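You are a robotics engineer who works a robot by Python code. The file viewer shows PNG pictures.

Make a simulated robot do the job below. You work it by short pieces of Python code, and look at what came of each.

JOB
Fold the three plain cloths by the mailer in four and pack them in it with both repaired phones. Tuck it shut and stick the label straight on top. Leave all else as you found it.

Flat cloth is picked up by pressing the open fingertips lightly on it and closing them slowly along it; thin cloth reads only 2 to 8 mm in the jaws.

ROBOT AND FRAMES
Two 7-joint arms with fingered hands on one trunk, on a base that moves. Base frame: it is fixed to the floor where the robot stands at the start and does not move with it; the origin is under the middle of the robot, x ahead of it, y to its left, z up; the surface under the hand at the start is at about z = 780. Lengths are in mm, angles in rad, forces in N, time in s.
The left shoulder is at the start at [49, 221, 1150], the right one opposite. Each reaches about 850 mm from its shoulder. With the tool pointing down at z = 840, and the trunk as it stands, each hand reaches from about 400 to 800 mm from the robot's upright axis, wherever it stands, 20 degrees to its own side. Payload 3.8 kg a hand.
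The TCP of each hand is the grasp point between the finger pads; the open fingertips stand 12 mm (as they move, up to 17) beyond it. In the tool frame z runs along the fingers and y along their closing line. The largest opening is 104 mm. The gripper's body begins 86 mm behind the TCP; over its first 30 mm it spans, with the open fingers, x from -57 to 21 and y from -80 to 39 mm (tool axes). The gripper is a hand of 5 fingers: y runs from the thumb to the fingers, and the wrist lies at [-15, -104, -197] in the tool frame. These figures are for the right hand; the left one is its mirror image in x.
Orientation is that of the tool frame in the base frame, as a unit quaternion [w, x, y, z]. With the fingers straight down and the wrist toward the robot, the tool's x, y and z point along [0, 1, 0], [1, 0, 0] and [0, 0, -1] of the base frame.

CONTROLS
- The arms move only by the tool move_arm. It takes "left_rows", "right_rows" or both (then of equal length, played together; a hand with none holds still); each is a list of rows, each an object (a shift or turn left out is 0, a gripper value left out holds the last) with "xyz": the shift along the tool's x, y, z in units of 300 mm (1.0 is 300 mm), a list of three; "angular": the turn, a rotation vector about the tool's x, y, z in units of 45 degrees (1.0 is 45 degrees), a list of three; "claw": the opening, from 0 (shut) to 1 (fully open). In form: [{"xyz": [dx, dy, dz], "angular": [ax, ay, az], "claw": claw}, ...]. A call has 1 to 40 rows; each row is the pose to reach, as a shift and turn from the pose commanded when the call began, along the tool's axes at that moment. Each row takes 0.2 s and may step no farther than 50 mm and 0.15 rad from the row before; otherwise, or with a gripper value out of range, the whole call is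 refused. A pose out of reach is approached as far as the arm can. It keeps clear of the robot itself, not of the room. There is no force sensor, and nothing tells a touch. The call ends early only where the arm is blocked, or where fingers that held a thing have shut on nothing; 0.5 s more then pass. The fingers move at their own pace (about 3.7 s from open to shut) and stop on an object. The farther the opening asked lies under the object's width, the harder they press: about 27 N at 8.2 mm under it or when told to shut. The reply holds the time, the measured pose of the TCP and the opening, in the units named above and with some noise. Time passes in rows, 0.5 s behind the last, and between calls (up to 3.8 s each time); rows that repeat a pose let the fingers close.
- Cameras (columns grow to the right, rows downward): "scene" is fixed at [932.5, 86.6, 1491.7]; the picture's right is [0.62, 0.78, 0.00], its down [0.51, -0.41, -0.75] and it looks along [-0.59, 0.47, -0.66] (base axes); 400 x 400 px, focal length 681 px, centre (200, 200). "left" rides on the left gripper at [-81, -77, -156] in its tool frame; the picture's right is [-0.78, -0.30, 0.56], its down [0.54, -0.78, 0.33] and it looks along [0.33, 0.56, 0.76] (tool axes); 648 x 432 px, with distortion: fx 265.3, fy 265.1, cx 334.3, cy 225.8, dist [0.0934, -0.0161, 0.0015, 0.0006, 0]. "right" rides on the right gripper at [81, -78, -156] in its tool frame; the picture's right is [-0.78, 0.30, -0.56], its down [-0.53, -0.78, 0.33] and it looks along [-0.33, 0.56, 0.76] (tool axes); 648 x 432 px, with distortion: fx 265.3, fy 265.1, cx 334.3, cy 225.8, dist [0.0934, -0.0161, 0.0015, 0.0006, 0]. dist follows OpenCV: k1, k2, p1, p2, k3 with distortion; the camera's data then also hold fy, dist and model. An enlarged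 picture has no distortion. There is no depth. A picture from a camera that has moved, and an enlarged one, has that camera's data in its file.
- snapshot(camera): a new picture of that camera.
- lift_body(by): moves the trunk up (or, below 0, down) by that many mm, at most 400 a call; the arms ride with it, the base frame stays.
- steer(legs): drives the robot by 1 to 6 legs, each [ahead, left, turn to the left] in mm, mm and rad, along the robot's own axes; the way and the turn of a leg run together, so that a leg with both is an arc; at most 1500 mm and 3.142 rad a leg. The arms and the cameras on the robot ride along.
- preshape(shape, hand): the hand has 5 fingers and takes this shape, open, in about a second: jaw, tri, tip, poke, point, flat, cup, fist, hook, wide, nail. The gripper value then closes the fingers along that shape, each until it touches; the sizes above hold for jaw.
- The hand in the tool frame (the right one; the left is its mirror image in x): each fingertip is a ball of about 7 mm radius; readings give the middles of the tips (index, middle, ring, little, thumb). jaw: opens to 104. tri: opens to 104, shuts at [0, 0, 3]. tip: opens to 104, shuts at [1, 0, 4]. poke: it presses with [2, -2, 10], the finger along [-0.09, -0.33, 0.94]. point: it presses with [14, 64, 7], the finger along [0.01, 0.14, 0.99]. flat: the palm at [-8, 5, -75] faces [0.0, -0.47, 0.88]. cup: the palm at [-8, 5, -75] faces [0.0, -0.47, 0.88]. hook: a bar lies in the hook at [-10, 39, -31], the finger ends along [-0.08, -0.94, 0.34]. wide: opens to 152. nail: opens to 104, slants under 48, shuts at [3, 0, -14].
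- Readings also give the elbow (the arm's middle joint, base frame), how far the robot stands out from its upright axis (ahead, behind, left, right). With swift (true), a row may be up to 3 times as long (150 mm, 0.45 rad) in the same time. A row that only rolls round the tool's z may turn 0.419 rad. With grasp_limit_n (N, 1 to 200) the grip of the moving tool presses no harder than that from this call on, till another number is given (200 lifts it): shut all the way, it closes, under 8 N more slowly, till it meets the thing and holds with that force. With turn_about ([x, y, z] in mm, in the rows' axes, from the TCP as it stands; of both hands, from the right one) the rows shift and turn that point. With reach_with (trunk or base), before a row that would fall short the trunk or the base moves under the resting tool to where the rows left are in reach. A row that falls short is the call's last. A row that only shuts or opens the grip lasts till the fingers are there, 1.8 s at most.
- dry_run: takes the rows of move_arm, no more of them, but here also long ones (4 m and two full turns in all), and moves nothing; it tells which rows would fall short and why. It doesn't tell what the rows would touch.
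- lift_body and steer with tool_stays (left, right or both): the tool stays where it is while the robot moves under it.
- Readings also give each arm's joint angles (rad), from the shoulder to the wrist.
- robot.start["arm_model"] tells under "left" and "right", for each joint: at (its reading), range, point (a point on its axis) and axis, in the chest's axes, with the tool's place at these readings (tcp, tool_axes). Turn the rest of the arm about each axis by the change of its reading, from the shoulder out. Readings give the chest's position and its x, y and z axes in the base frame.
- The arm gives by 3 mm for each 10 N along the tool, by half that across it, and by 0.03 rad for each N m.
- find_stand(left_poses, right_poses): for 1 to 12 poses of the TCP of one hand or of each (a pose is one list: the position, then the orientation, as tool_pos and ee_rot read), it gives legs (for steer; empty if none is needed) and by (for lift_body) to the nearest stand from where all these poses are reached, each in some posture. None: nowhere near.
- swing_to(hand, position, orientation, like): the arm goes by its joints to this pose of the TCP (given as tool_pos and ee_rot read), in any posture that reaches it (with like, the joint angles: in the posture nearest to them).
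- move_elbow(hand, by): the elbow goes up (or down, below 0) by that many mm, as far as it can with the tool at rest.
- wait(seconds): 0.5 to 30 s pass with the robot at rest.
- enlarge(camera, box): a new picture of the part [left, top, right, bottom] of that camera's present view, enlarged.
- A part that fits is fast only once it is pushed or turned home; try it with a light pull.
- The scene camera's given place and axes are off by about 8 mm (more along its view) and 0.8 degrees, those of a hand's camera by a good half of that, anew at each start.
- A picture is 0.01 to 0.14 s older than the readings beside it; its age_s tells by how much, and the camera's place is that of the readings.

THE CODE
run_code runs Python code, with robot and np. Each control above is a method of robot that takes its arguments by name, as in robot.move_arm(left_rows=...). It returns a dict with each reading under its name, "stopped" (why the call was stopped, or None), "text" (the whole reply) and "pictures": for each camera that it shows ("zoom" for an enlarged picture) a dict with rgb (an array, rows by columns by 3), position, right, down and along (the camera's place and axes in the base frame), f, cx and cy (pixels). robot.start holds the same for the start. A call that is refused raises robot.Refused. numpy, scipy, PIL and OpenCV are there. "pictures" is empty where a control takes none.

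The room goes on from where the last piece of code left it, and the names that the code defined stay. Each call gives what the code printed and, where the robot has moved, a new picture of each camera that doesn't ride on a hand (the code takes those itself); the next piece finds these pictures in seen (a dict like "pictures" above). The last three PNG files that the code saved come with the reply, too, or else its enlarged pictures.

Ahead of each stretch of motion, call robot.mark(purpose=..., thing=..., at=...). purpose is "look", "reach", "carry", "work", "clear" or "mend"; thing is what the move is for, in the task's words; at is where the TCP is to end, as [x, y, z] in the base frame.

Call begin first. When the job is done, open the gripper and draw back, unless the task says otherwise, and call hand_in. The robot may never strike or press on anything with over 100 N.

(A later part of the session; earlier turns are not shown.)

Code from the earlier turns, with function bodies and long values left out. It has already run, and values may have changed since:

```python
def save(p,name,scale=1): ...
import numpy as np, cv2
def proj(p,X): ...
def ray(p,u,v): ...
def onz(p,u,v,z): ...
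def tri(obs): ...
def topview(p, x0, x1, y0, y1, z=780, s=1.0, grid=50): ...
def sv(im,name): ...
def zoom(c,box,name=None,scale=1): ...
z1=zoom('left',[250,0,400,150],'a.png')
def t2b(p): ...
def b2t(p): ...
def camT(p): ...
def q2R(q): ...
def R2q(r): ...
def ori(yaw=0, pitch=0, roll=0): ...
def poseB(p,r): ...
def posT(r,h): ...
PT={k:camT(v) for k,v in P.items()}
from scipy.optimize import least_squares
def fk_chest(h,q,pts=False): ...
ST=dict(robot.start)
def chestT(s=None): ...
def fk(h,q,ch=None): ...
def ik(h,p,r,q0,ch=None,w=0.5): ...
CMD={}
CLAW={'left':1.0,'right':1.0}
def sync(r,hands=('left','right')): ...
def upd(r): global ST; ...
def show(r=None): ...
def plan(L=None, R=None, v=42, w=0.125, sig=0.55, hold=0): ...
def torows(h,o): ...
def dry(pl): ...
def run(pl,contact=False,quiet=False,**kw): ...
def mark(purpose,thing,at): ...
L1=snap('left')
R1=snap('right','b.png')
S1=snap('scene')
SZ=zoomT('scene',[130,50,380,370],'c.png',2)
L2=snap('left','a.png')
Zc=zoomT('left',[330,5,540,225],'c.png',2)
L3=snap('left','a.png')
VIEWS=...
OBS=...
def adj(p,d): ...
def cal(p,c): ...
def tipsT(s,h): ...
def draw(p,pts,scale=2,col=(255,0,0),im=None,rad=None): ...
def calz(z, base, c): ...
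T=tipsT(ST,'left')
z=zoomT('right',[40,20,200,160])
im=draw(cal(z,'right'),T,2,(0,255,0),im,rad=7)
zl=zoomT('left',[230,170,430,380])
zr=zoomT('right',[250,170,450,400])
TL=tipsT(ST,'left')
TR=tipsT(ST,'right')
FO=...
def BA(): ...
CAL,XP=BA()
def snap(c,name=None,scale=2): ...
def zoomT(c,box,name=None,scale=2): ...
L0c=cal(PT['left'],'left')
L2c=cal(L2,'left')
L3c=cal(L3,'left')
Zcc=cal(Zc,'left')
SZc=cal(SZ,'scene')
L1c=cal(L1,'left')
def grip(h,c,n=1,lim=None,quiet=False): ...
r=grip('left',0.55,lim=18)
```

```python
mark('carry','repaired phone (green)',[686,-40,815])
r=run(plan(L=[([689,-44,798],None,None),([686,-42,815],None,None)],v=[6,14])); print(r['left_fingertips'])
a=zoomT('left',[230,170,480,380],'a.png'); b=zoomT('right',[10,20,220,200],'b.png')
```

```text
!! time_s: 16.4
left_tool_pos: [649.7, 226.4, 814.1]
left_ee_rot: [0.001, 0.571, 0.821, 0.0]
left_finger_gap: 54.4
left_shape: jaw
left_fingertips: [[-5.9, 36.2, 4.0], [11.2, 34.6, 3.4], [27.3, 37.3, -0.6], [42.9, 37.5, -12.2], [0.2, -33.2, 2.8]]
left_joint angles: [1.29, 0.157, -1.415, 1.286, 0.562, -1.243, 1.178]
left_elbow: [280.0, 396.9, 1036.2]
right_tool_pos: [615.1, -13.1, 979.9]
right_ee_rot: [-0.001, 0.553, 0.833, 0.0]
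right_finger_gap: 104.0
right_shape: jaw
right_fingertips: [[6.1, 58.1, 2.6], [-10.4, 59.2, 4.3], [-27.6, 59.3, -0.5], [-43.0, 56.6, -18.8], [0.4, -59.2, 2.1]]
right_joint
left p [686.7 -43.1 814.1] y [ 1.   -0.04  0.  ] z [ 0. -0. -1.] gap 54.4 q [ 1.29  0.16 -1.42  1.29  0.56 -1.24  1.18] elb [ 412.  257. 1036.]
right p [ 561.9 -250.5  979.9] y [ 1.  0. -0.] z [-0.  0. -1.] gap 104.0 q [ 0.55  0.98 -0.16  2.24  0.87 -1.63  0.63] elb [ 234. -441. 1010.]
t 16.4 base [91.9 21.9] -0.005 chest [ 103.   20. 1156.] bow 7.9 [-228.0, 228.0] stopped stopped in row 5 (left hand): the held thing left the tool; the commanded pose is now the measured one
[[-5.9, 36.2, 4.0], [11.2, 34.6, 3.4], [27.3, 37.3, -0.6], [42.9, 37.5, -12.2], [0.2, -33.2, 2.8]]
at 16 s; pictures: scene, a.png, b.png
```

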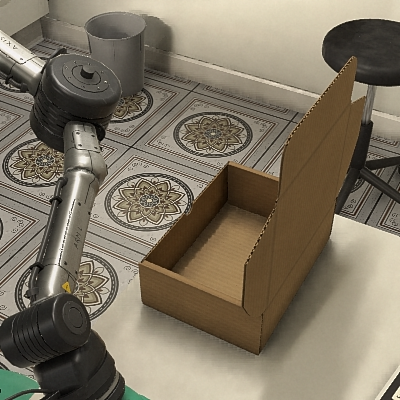

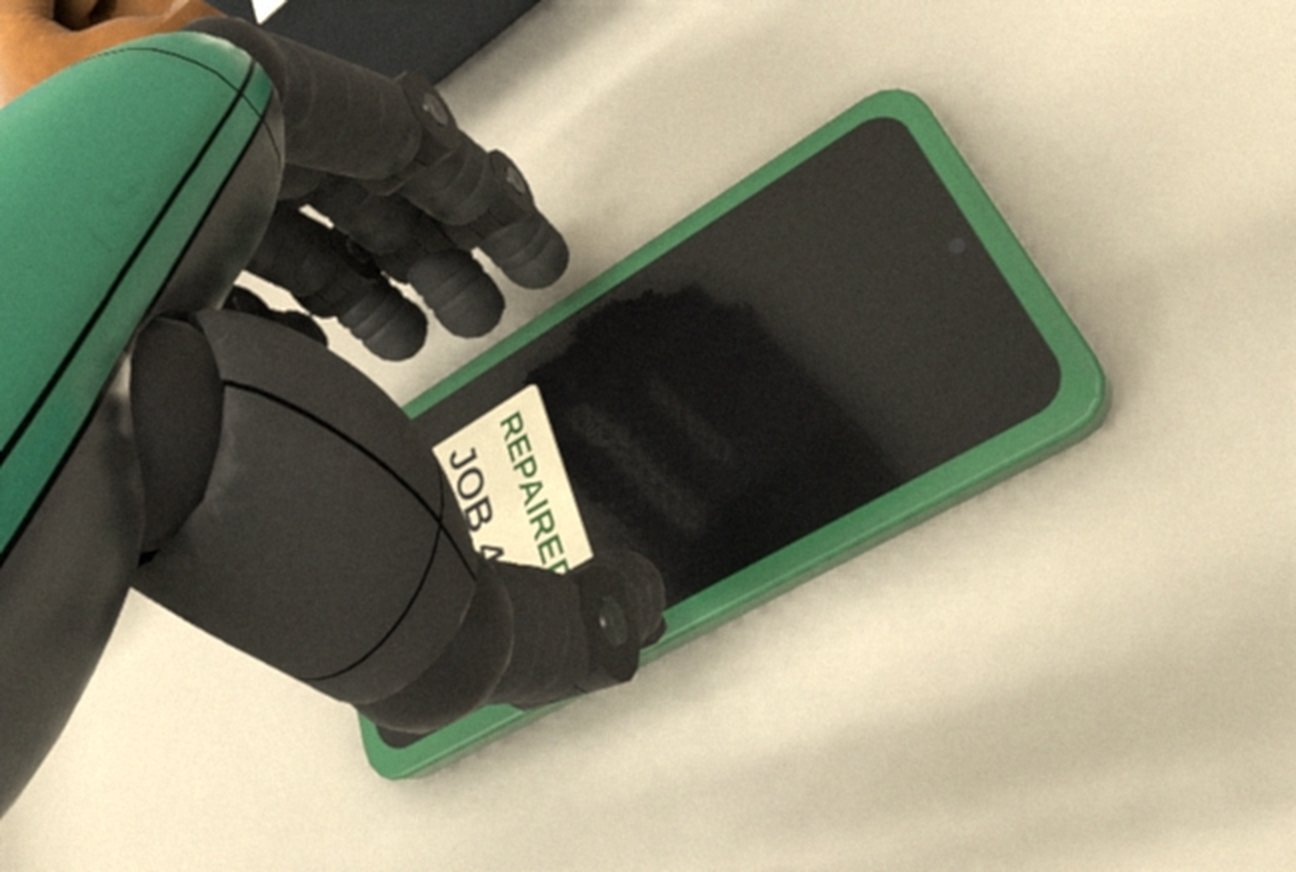

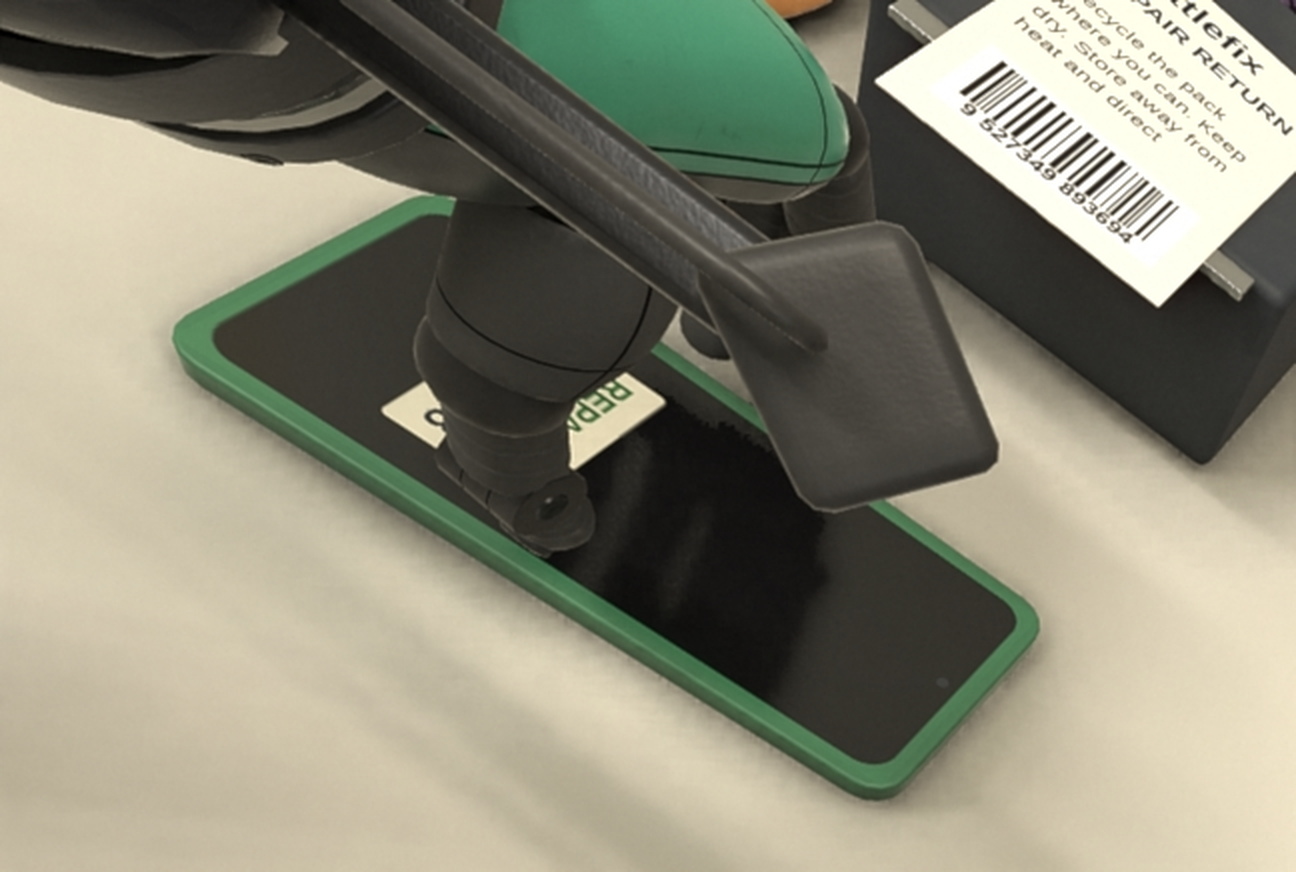

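```python
mark('mend','repaired phone (green)',[688,-44,785])
r=run(plan(L=[([688,-44,810],ori(-2.4),0.86,4),([688,-44,800],None,0.86,2),([688,-44,785],None,None)],v=[25,10,8]),contact=True); print(r['left_fingertips'])
a=zoomT('left',[230,170,480,380],'a.png'); b=zoomT('right',[60,70,160,160],'b.png')
```

```text
left off by [0.2 0.1 3.2] 0.006
left p [688.2 -43.9 788.2] y [ 1.   -0.04  0.01] z [ 0.01 -0.   -1.  ] gap 90.3 q [ 1.25  0.13 -1.43  1.23  0.52 -1.19  1.19] elb [ 407.  252. 1025.]
right p [ 561.4 -250.4  980. ] y [ 1.  0. -0.] z [-0.  0. -1.] gap 104.0 q [ 0.55  0.98 -0.16  2.24  0.87 -1.62  0.63] elb [ 234. -441. 1010.]
t 18.9 base [91.9 21.9] -0.005 chest [ 102.   21. 1156.] bow 7.8 [-228.0, 228.0] stopped None
[[-6.9, 52.2, 3.6], [11.1, 50.6, 3.2], [27.8, 52.6, 0.1], [43.4, 51.6, -16.0], [-0.4, -52.5, 3.5]]
at 19 s; pictures: scene, a.png, b.png
```

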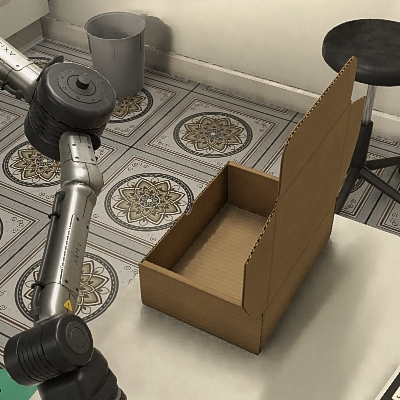

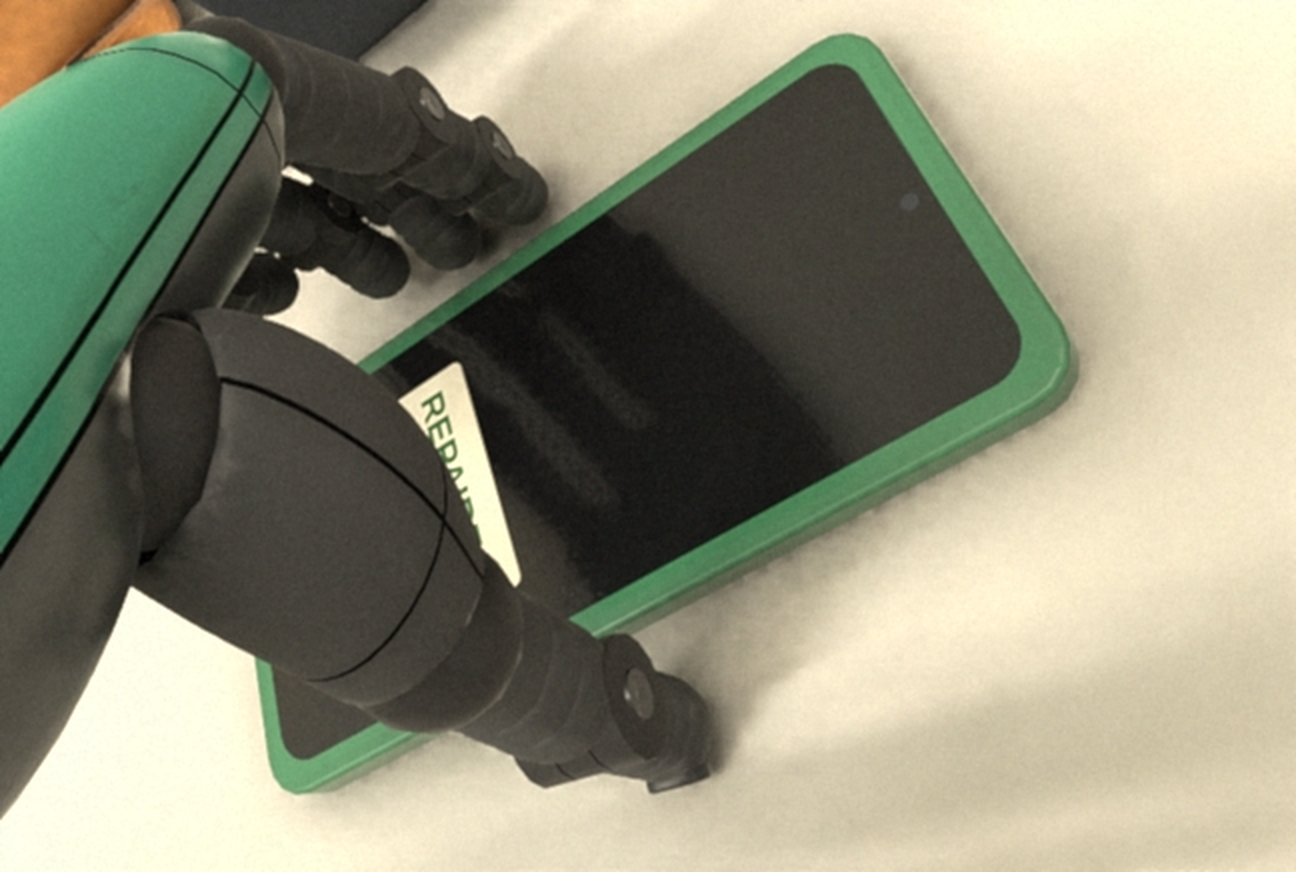

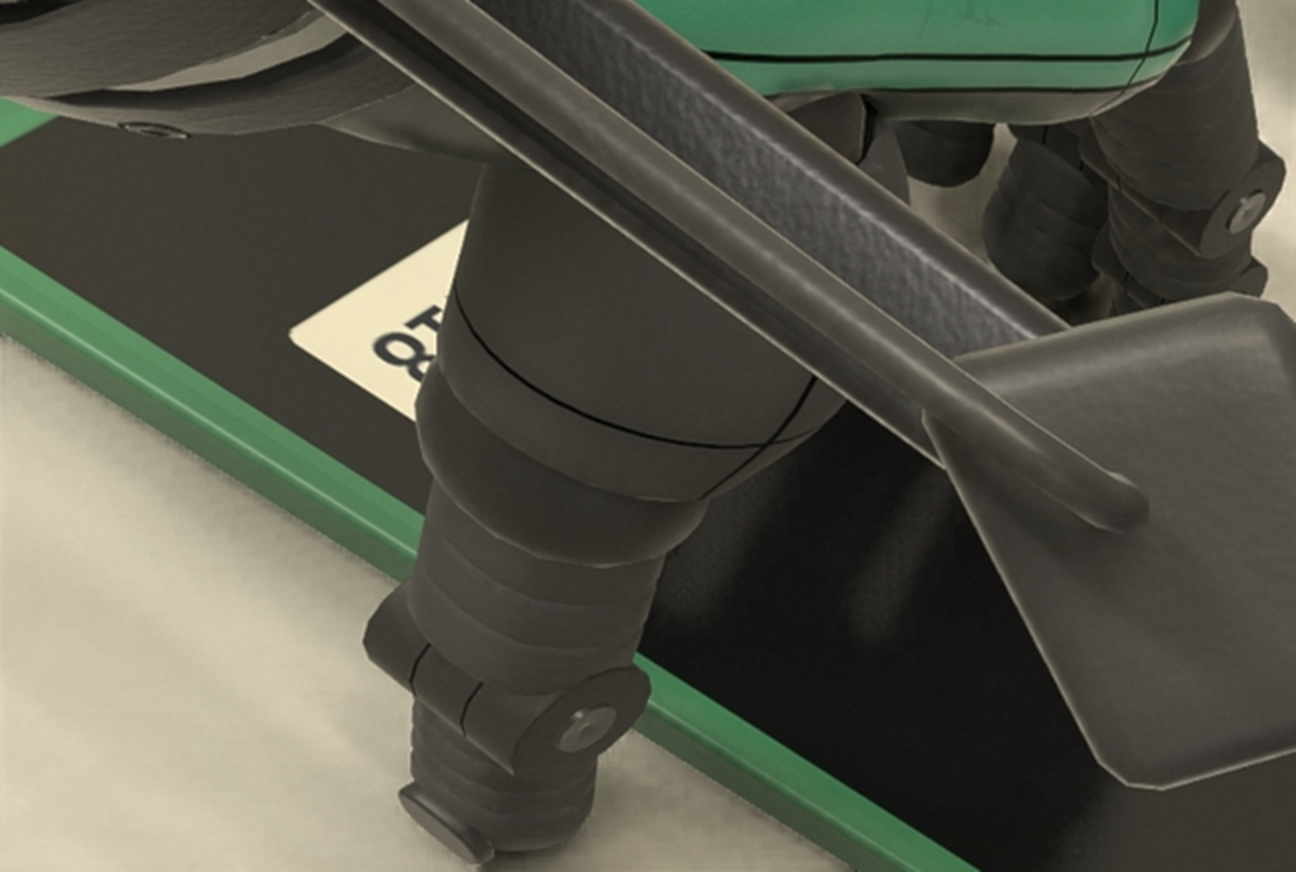

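```python
r=grip('left',0.55,lim=16)
a=zoomT('left',[230,170,480,380],'a.png'); b=zoomT('right',[60,70,160,160],'b.png')
```

```text
left gap 69.6 dp [-0.6 -0.4  4.1] [[-6.2, 41.8, 4.0], [11.2, 42.0, 2.8], [27.0, 39.6, 0.1], [41.4, 38.8, -11.8], [0.3, -42.8, 3.2]] t 20.2 None
at 20 s; pictures: scene, a.png, b.png
```

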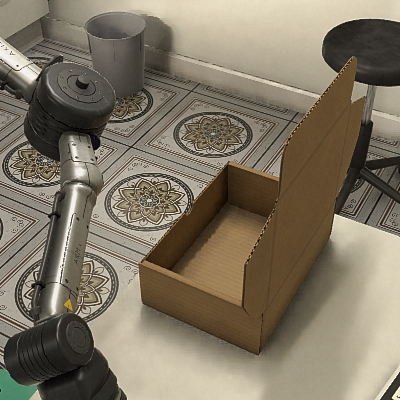

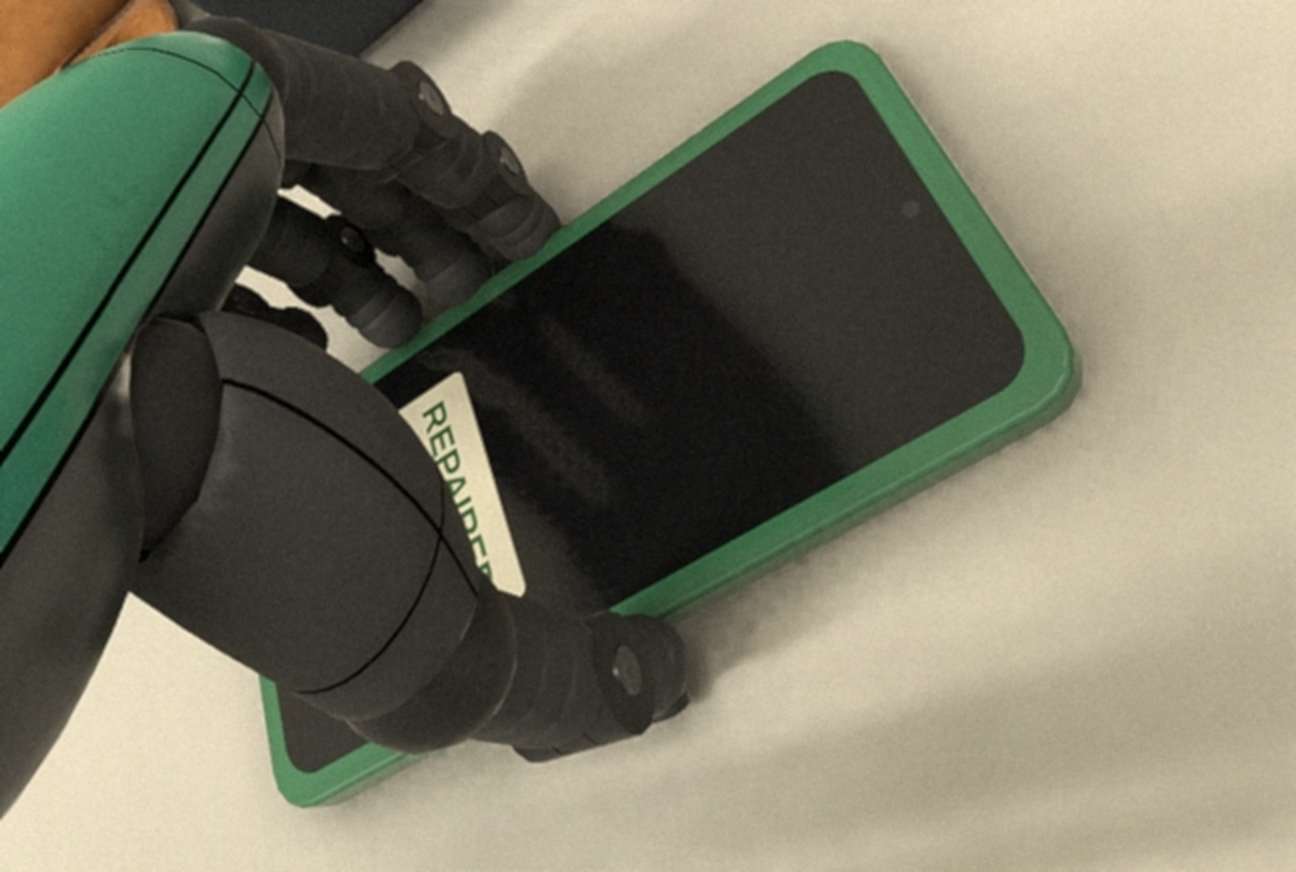

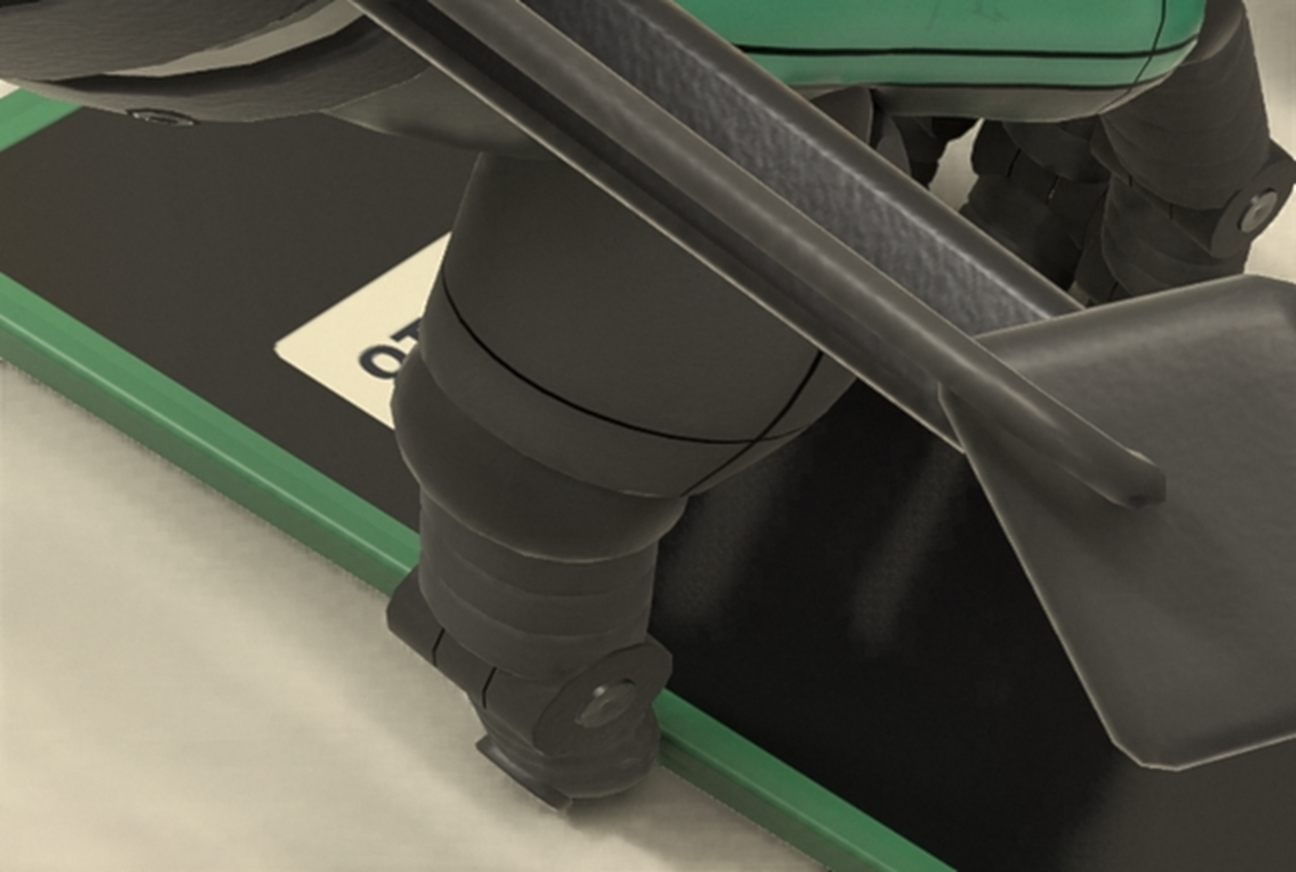

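```python
mark('carry','repaired phone (green)',[688,-44,805])
r=run(plan(L=[([688,-44,793],None,None),([688,-44,805],None,None)],v=[4,8])); print(r['left_fingertips'])
a=zoomT('left',[230,170,480,380],'a.png'); b=zoomT('right',[10,20,220,200],'b.png')
```

```text
left p [688.  -43.6 804.3] y [ 1.   -0.04 -0.  ] z [-0. -0. -1.] gap 69.2 q [ 1.27  0.14 -1.41  1.26  0.54 -1.23  1.17] elb [ 409.  254. 1031.]
right p [ 562.2 -250.7  979.7] y [ 1.  0. -0.] z [-0.  0. -1.] gap 104.0 q [ 0.55  0.98 -0.16  2.24  0.87 -1.63  0.63] elb [ 234. -441. 1010.]
t 21.8 base [92.  21.9] -0.005 chest [ 103.   20. 1156.] bow 7.9 [-228.0, 228.0] stopped None
[[-6.2, 41.8, 4.0], [11.1, 41.6, 4.2], [28.5, 36.7, 0.5], [41.4, 38.8, -11.8], [-0.1, -42.1, 3.1]]
at 22 s; pictures: scene, a.png, b.png
```

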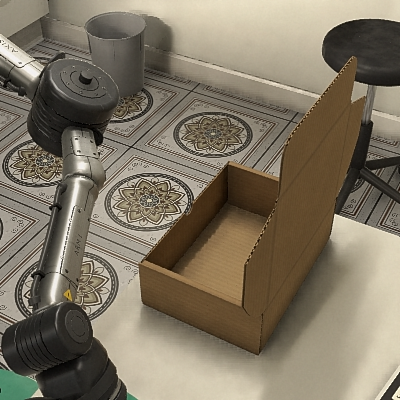

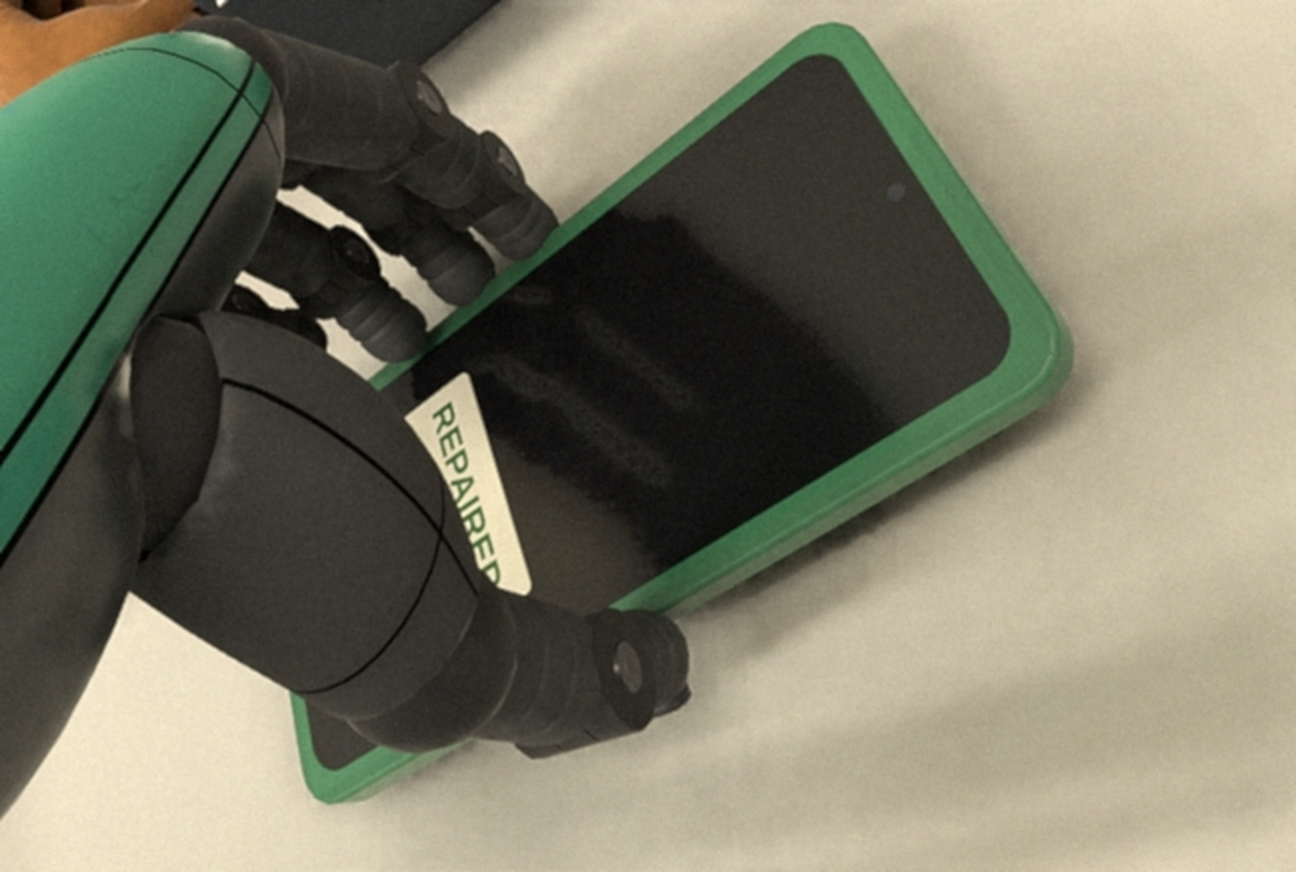

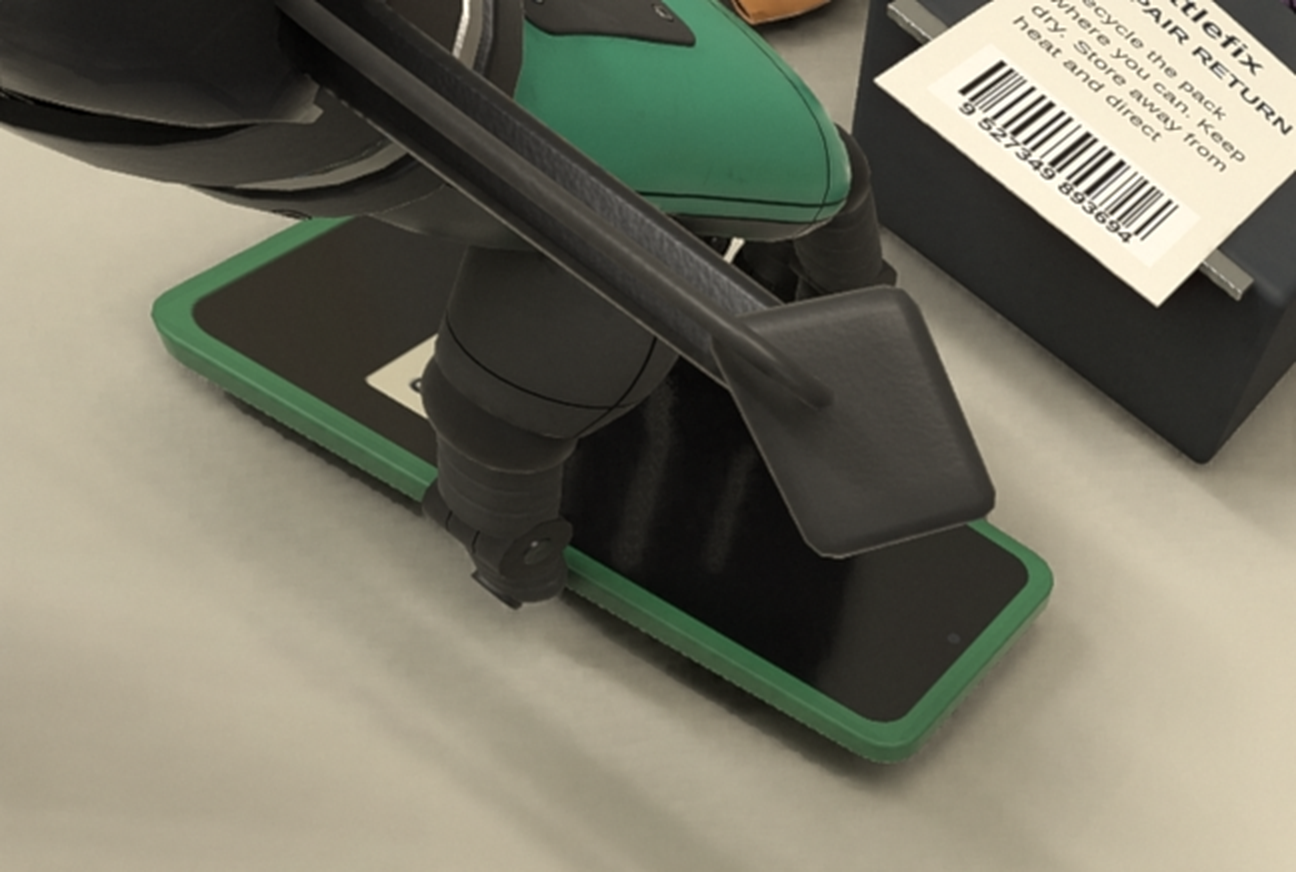

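```python
a2=zoomT('left',[230,170,480,380])
def greenmask(im):
    h=cv2.cvtColor(im,cv2.COLOR_RGB2HSV); return (h[...,0]>45)&(h[...,0]<85)&(h[...,1]>70)
m1,m2=greenmask(a['rgb'])[:,330:],greenmask(a2['rgb'])[:,330:]
iou=(m1&m2).sum()/(m1|m2).sum(); print('iou',iou)
if iou>0.8:
    pl=plan(L=[([630,75,822],ori(-1),None),([618,100,892],ori(0),None),([616,300,895],None,None),([618,331,880],None,None),([619,331,805],None,None)],v=[26,24,28,20,22],sig=0.8)
    dry(pl)
    mark('carry','repaired phone (green)',[619,331,792])
    r=run(pl)
    a=snap('left','a.png'); b=zoomT('scene',[130,50,380,370],'b.png')
else: save(a2,'a.png',2)
```

```text
iou 0.9246314052995154
dry 23 rows: every row is in reach
left fingertips at the last pose, as now bent (base frame): [[483.0, 555.0, 802.0], [476.0, 571.0, 802.0], [465.0, 585.0, 806.0], [461.0, 598.0, 818.0], [403.0, 528.0, 803.0]]
left p [618.6 331.2 805.5] y [1.   0.01 0.  ] z [ 0. -0. -1.] gap 68.8 q [ 1.06  1.26 -1.27  1.89  0.79 -0.85  0.88] elb [ 241.  511. 1088.]
right p [ 562.1 -250.4  979.6] y [ 1.  0. -0.] z [-0.  0. -1.] gap 104.0 q [ 0.55  0.98 -0.16  2.24  0.87 -1.62  0.63] elb [ 233. -441. 1010.]
t 27.2 base [92.  21.9] -0.005 chest [ 102.   21. 1156.] bow 7.8 [-228.0, 228.0] stopped None
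at 27 s; pictures: scene, a.png, b.png
```

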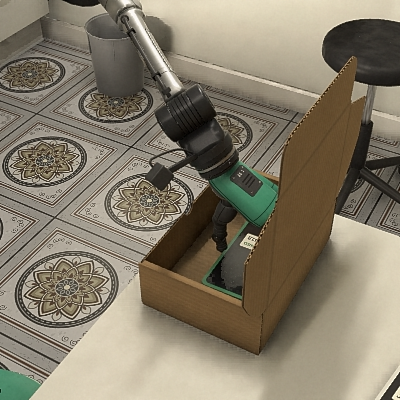

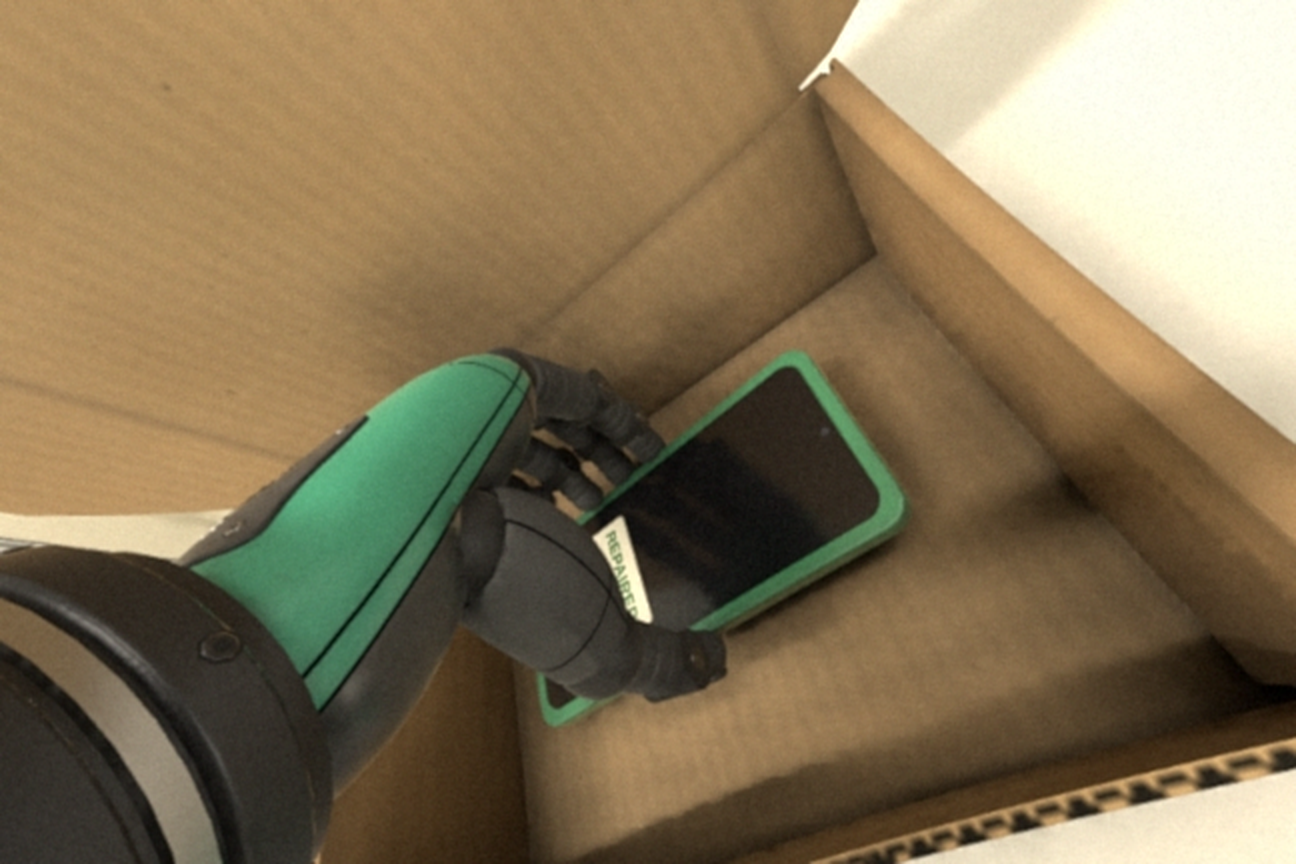

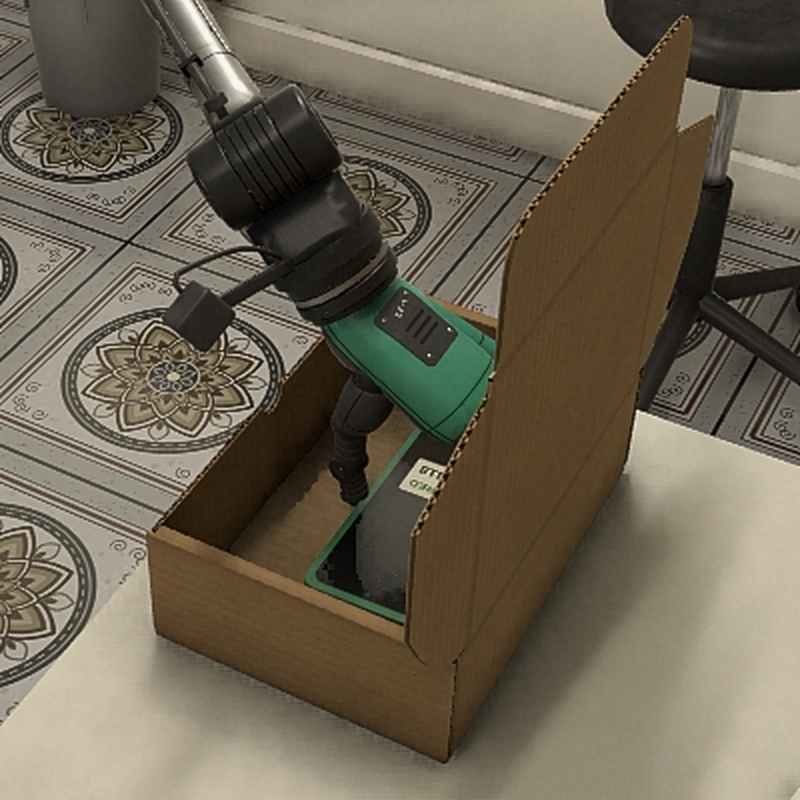

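```python
L4=a
r=run(plan(L=[([619,331,791],None,None)],v=6),contact=True)
mark('clear','repaired phone (green)',[619,331,791])
r=grip('left',0.8)
a=snap('left','a.png')
z1c=cal(camT(z1),'left')
# orange corners: tip that sticks up, near-right corner, near-left corner
print('tip',tri([(Zcc,592/2,424/2),(L3c,483/2,283/2)]))
print('near right',tri([(Zcc,613/2,731/2),(z1c,400,257)]))
print('near fold',tri([(Zcc,403/2,849/2),(z1c,360,404)]))
print('near left',tri([(Zcc,375/2,755/2),(z1c,291,411)]))
print('purple left',tri([(Zcc,598/2,268/2),(z1c,183,137)]))
print('purple front',tri([(Zcc,712/2,357/2),(z1c,278,160)]))
print('blue right',tri([(Zcc,569/2,323/2),(z1c,195,243)]), tri([(Zcc,569/2,323/2),(L3c,477/2,262/2)]))
print('blue back',tri([(Zcc,485/2,228/2),(L3c,436/2,249/2)]))
save(Zcc,'b.png',2); save(z1c,'c.png',2)
```

```text
left off by [ 1.1 -0.7  5.5] 0.017
left p [620.1 330.3 796.5] y [1.   0.01 0.02] z [ 0.02 -0.   -1.  ] gap 62.5 q [ 1.09  1.25 -1.33  1.88  0.75 -0.82  0.92] elb [ 243.  509. 1088.]
right p [ 561.1 -250.5  979.7] y [ 1.  0. -0.] z [-0.  0. -1.] gap 104.0 q [ 0.55  0.98 -0.16  2.24  0.87 -1.63  0.63] elb [ 234. -441. 1010.]
t 28.7 base [91.9 21.9] -0.005 chest [ 102.   20. 1155.] bow 7.9 [-228.0, 228.0] stopped None
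left gap 87.0 dp [ 1.2 -0.1  2.4] [[-6.7, 55.0, 2.7], [11.3, 52.9, 3.5], [27.5, 48.6, 0.5], [42.4, 50.3, -15.6], [0.1, -50.6, 3.4]] t 30.3 None
tip (array([972.03,  44.96, 805.65]), array([0.67, 0.67]))
near right (array([838.34,  33.74, 786.97]), array([0.02, 0.02]))
near fold (array([794.13, 118.11, 785.18]), array([1.39, 1.39]))
near left (array([841.17, 139.75, 783.84]), array([0.66, 0.66]))
purple left (array([1010.58,   34.21,  848.66]), array([2.99, 2.99]))
purple front (array([995.42,   1.24, 798.4 ]), array([0.26, 0.26]))
blue right (array([1052.89,   69.03,  784.82]), array([0., 0.])) (array([1063.17,   72.35,  775.59]), array([0.76, 0.76]))
blue back (array([1157.15,  127.69,  768.13]), array([1.28, 1.28]))
at 31 s; pictures: scene, a.png, b.png, c.png
```

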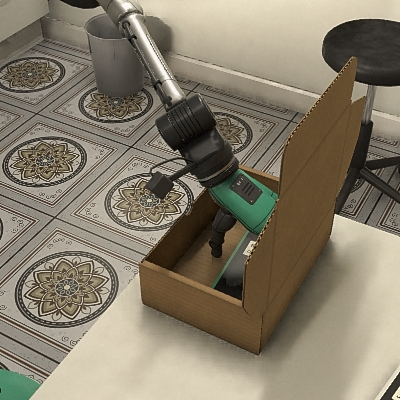

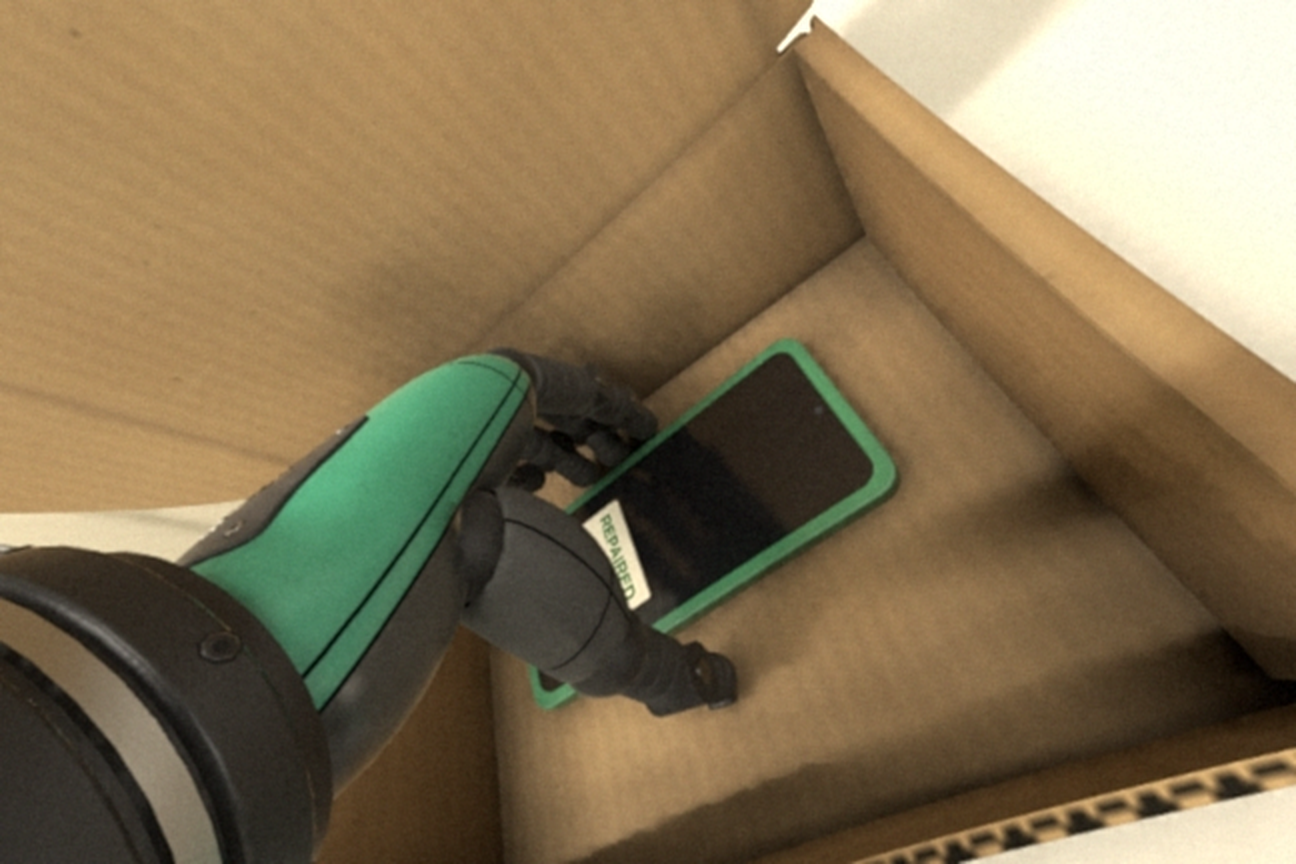

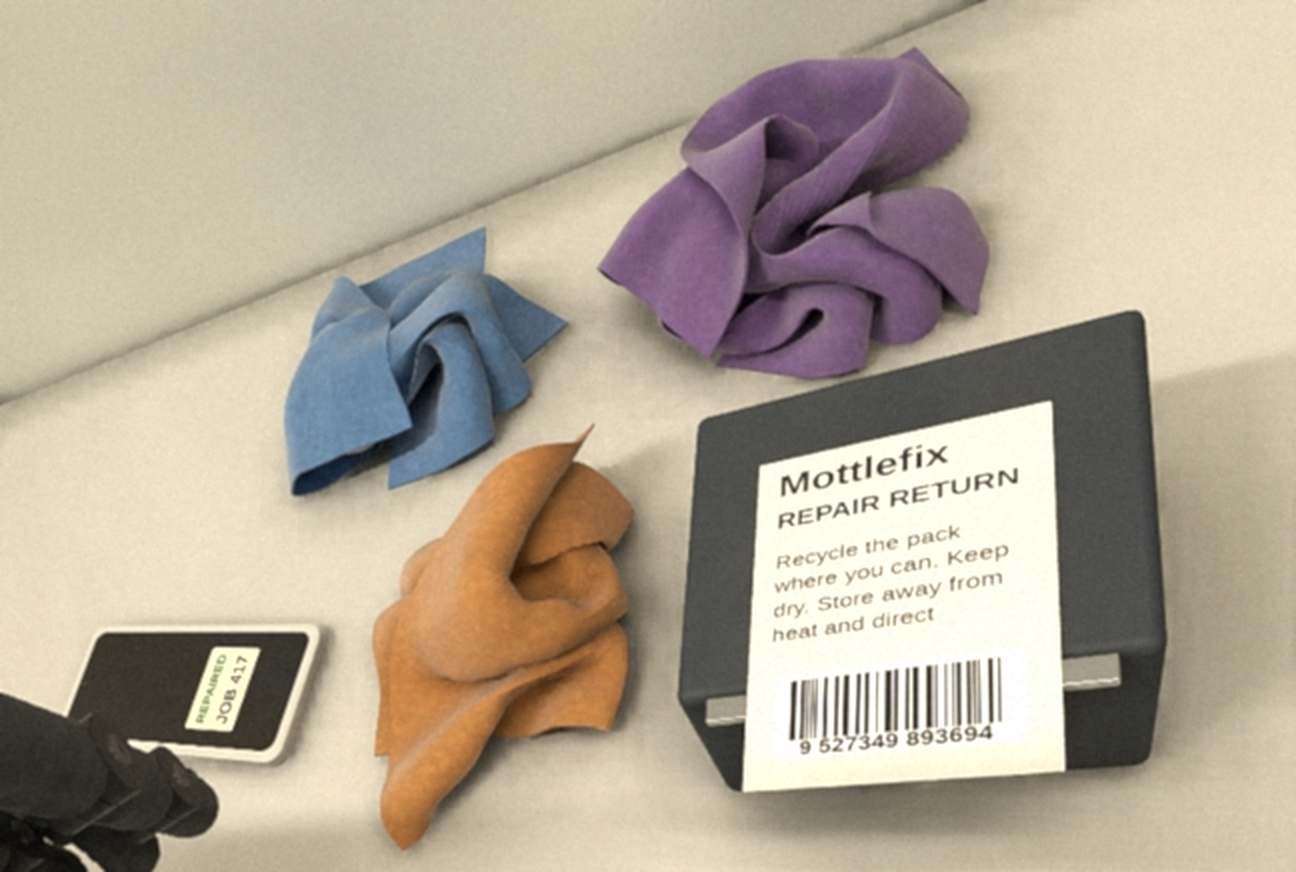

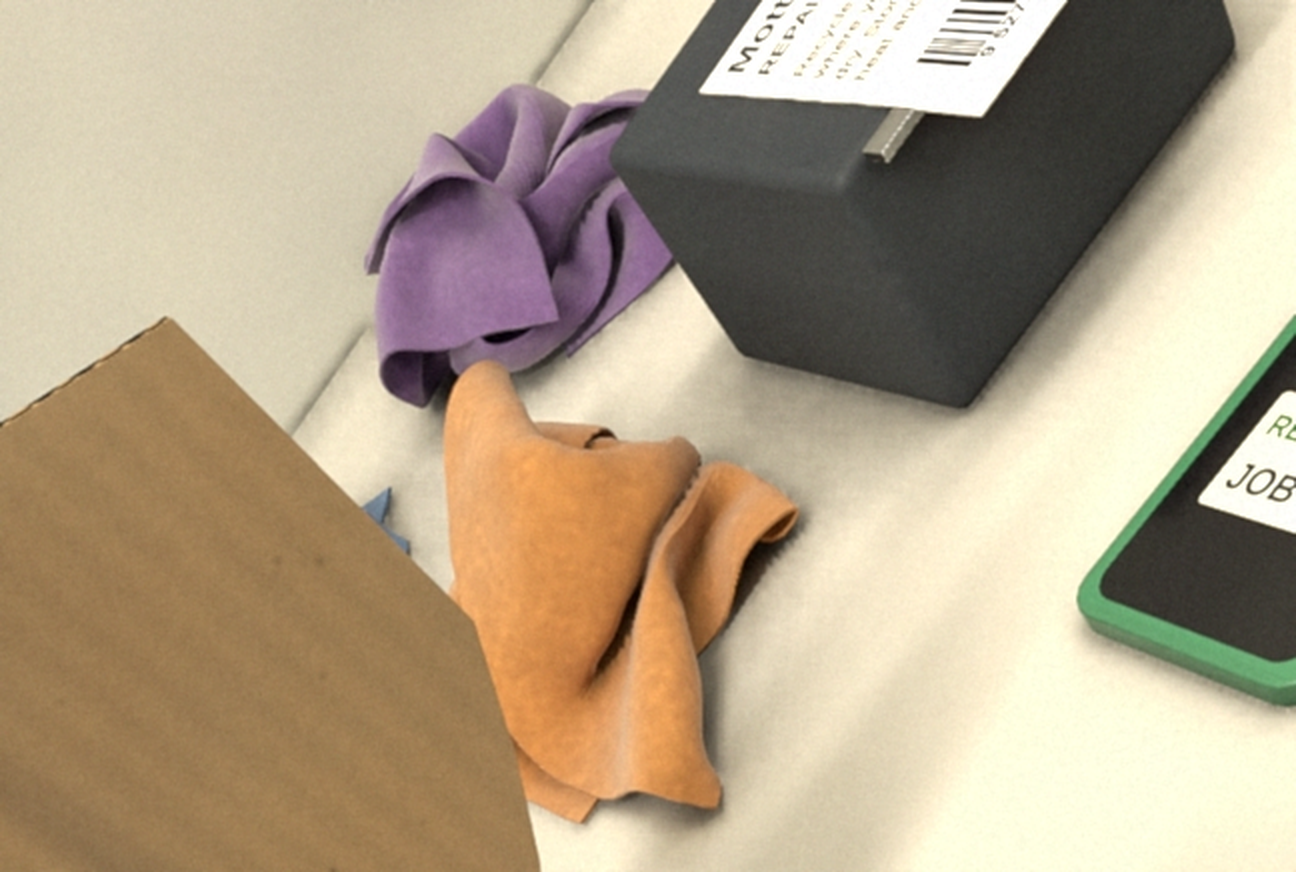

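```python
print(ST['stands out'])
for pitch in(0,25,45):
  for u in range(780,1120,40):
    r=robot.find_stand(right_poses=[poseB([u,-200,800],ori(0,pitch))]); print(pitch,u-92,r['text'].replace('\n',' '))
```

```text
[610.0, 390.0, 560.0, 540.0]
0 688 legs: [] by: -100.0
0 728 legs: [] by: -200.0
0 768 legs: [[150.0, 0.0, 0.0]] by: 0.0
0 808 legs: [[75.0, 0.0, 0.0]] by: -200.0
0 848 legs: [[150.0, 0.0, 0.0]] by: -200.0
0 888 legs: [[225.0, 75.0, 0.0]] by: -100.0
0 928 legs: [[150.0, 0.0, 0.0], [0.0, 0.0, 0.262]] by: -200.0
0 968 legs: [[225.0, 75.0, 0.0], [0.0, 0.0, 0.524]] by: -100.0
0 1008 legs: [[225.0, 75.0, 0.0], [0.0, 0.0, 0.524]] by: -100.0
25 688 legs: [] by: -100.0
25 728 legs: [] by: -100.0
25 768 legs: [] by: -200.0
25 808 legs: [] by: -200.0
25 848 legs: [[75.0, 0.0, 0.0]] by: -200.0
25 888 legs: [[75.0, 0.0, 0.0]] by: -200.0
25 928 legs: [[150.0, 0.0, 0.0]] by: -200.0
25 968 legs: [[225.0, 75.0, 0.0]] by: -100.0
25 1008 legs: [[150.0, 0.0, 0.0], [0.0, 0.0, 0.262]] by: -200.0
45 688 legs: [] by: -100.0
45 728 legs: [] by: -100.0
45 768 legs: [] by: -100.0
45 808 legs: [] by: -200.0
45 848 legs: [] by: -200.0
45 888 legs: [[75.0, 0.0, 0.0]] by: -200.0
45 928 legs: [[75.0, 0.0, 0.0]] by: -200.0
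45 968 legs: [[150.0, 0.0, 0.0]] by: -200.0
45 1008 legs: [[150.0, 0.0, 0.0]] by: -200.0
at 31 s; pictures: scene
```

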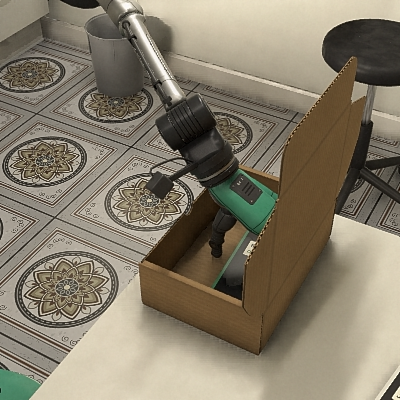

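```python
R0c=cal(PT['right'],'right')
print('leg white',onz(R0c,402/2,627/2,0),'leg wood',onz(R0c,434/2,660/2,0))
print('L0 legs',onz(L0c,1190/2,447/2,0),onz(L0c,1275/2,435/2,0),onz(L0c,893/2,773/2,0))
save(L1c,'a.png',2)
# lid
def onu(p,a,b,u):
    d=ray(p,a,b); return p['position']+d*(u-p['position'][0])/d[0]
def onv(p,a,b,v):
    d=ray(p,a,b); return p['position']+d*(v-p['position'][1])/d[1]
print('dust flap R top outer',tri([(SZc,413/2,537/2),(L0c,490/2,113/2)]))
print('lid R top corner',tri([(SZc,494/2,374/2),(L0c,324/2,194/2)]))
for n,(a,b) in dict(dfR=(413,537),lidR=(494,374),tuckR=(515,235),tuckL=(686,15),dfL=(711,115),lidL=(679,132),hingeR=(457,660),hingeL=(637,375)).items(): print(n,onu(SZc,a/2,b/2,697))
for n,(a,b) in dict(fr=(148,534),fl=(372,279),br=(457,660)).items(): print(n,onz(SZc,a/2,b/2,860))
for n,(a,b) in dict(fr=(157,634),br=(449,763),bl=(627,472)).items(): print(n,onz(SZc,a/2,b/2,779))
```

```text
leg white [ 521.41 -207.48    0.  ] leg wood [ 466.67 -267.86    0.  ]
L0 legs [ 528.82 -210.04    0.  ] [ 470.21 -268.96    0.  ] [532.26 473.6    0.  ]
dust flap R top outer (array([700.36, 148.34, 995.83]), array([1.39, 1.39]))
lid R top corner (array([ 702.32,  217.3 , 1027.61]), array([2.71, 2.71]))
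dfR [697.   158.04 986.74]
lidR [ 697.    234.07 1015.91]
tuckR [ 697.    244.14 1081.96]
tuckL [ 697.    452.72 1078.58]
dfL [697.   538.74 974.23]
lidL [697.   475.1  999.27]
hingeR [697.   217.61 846.37]
hingeL [697.   468.63 836.23]
fr [528.43 207.17 860.  ]
fl [532.97 449.82 860.  ]
br [701.11 207.02 860.  ]
fr [526.31 209.39 779.  ]
br [700.94 207.74 779.  ]
bl [705.55 448.16 779.  ]
at 31 s; pictures: a.png
```

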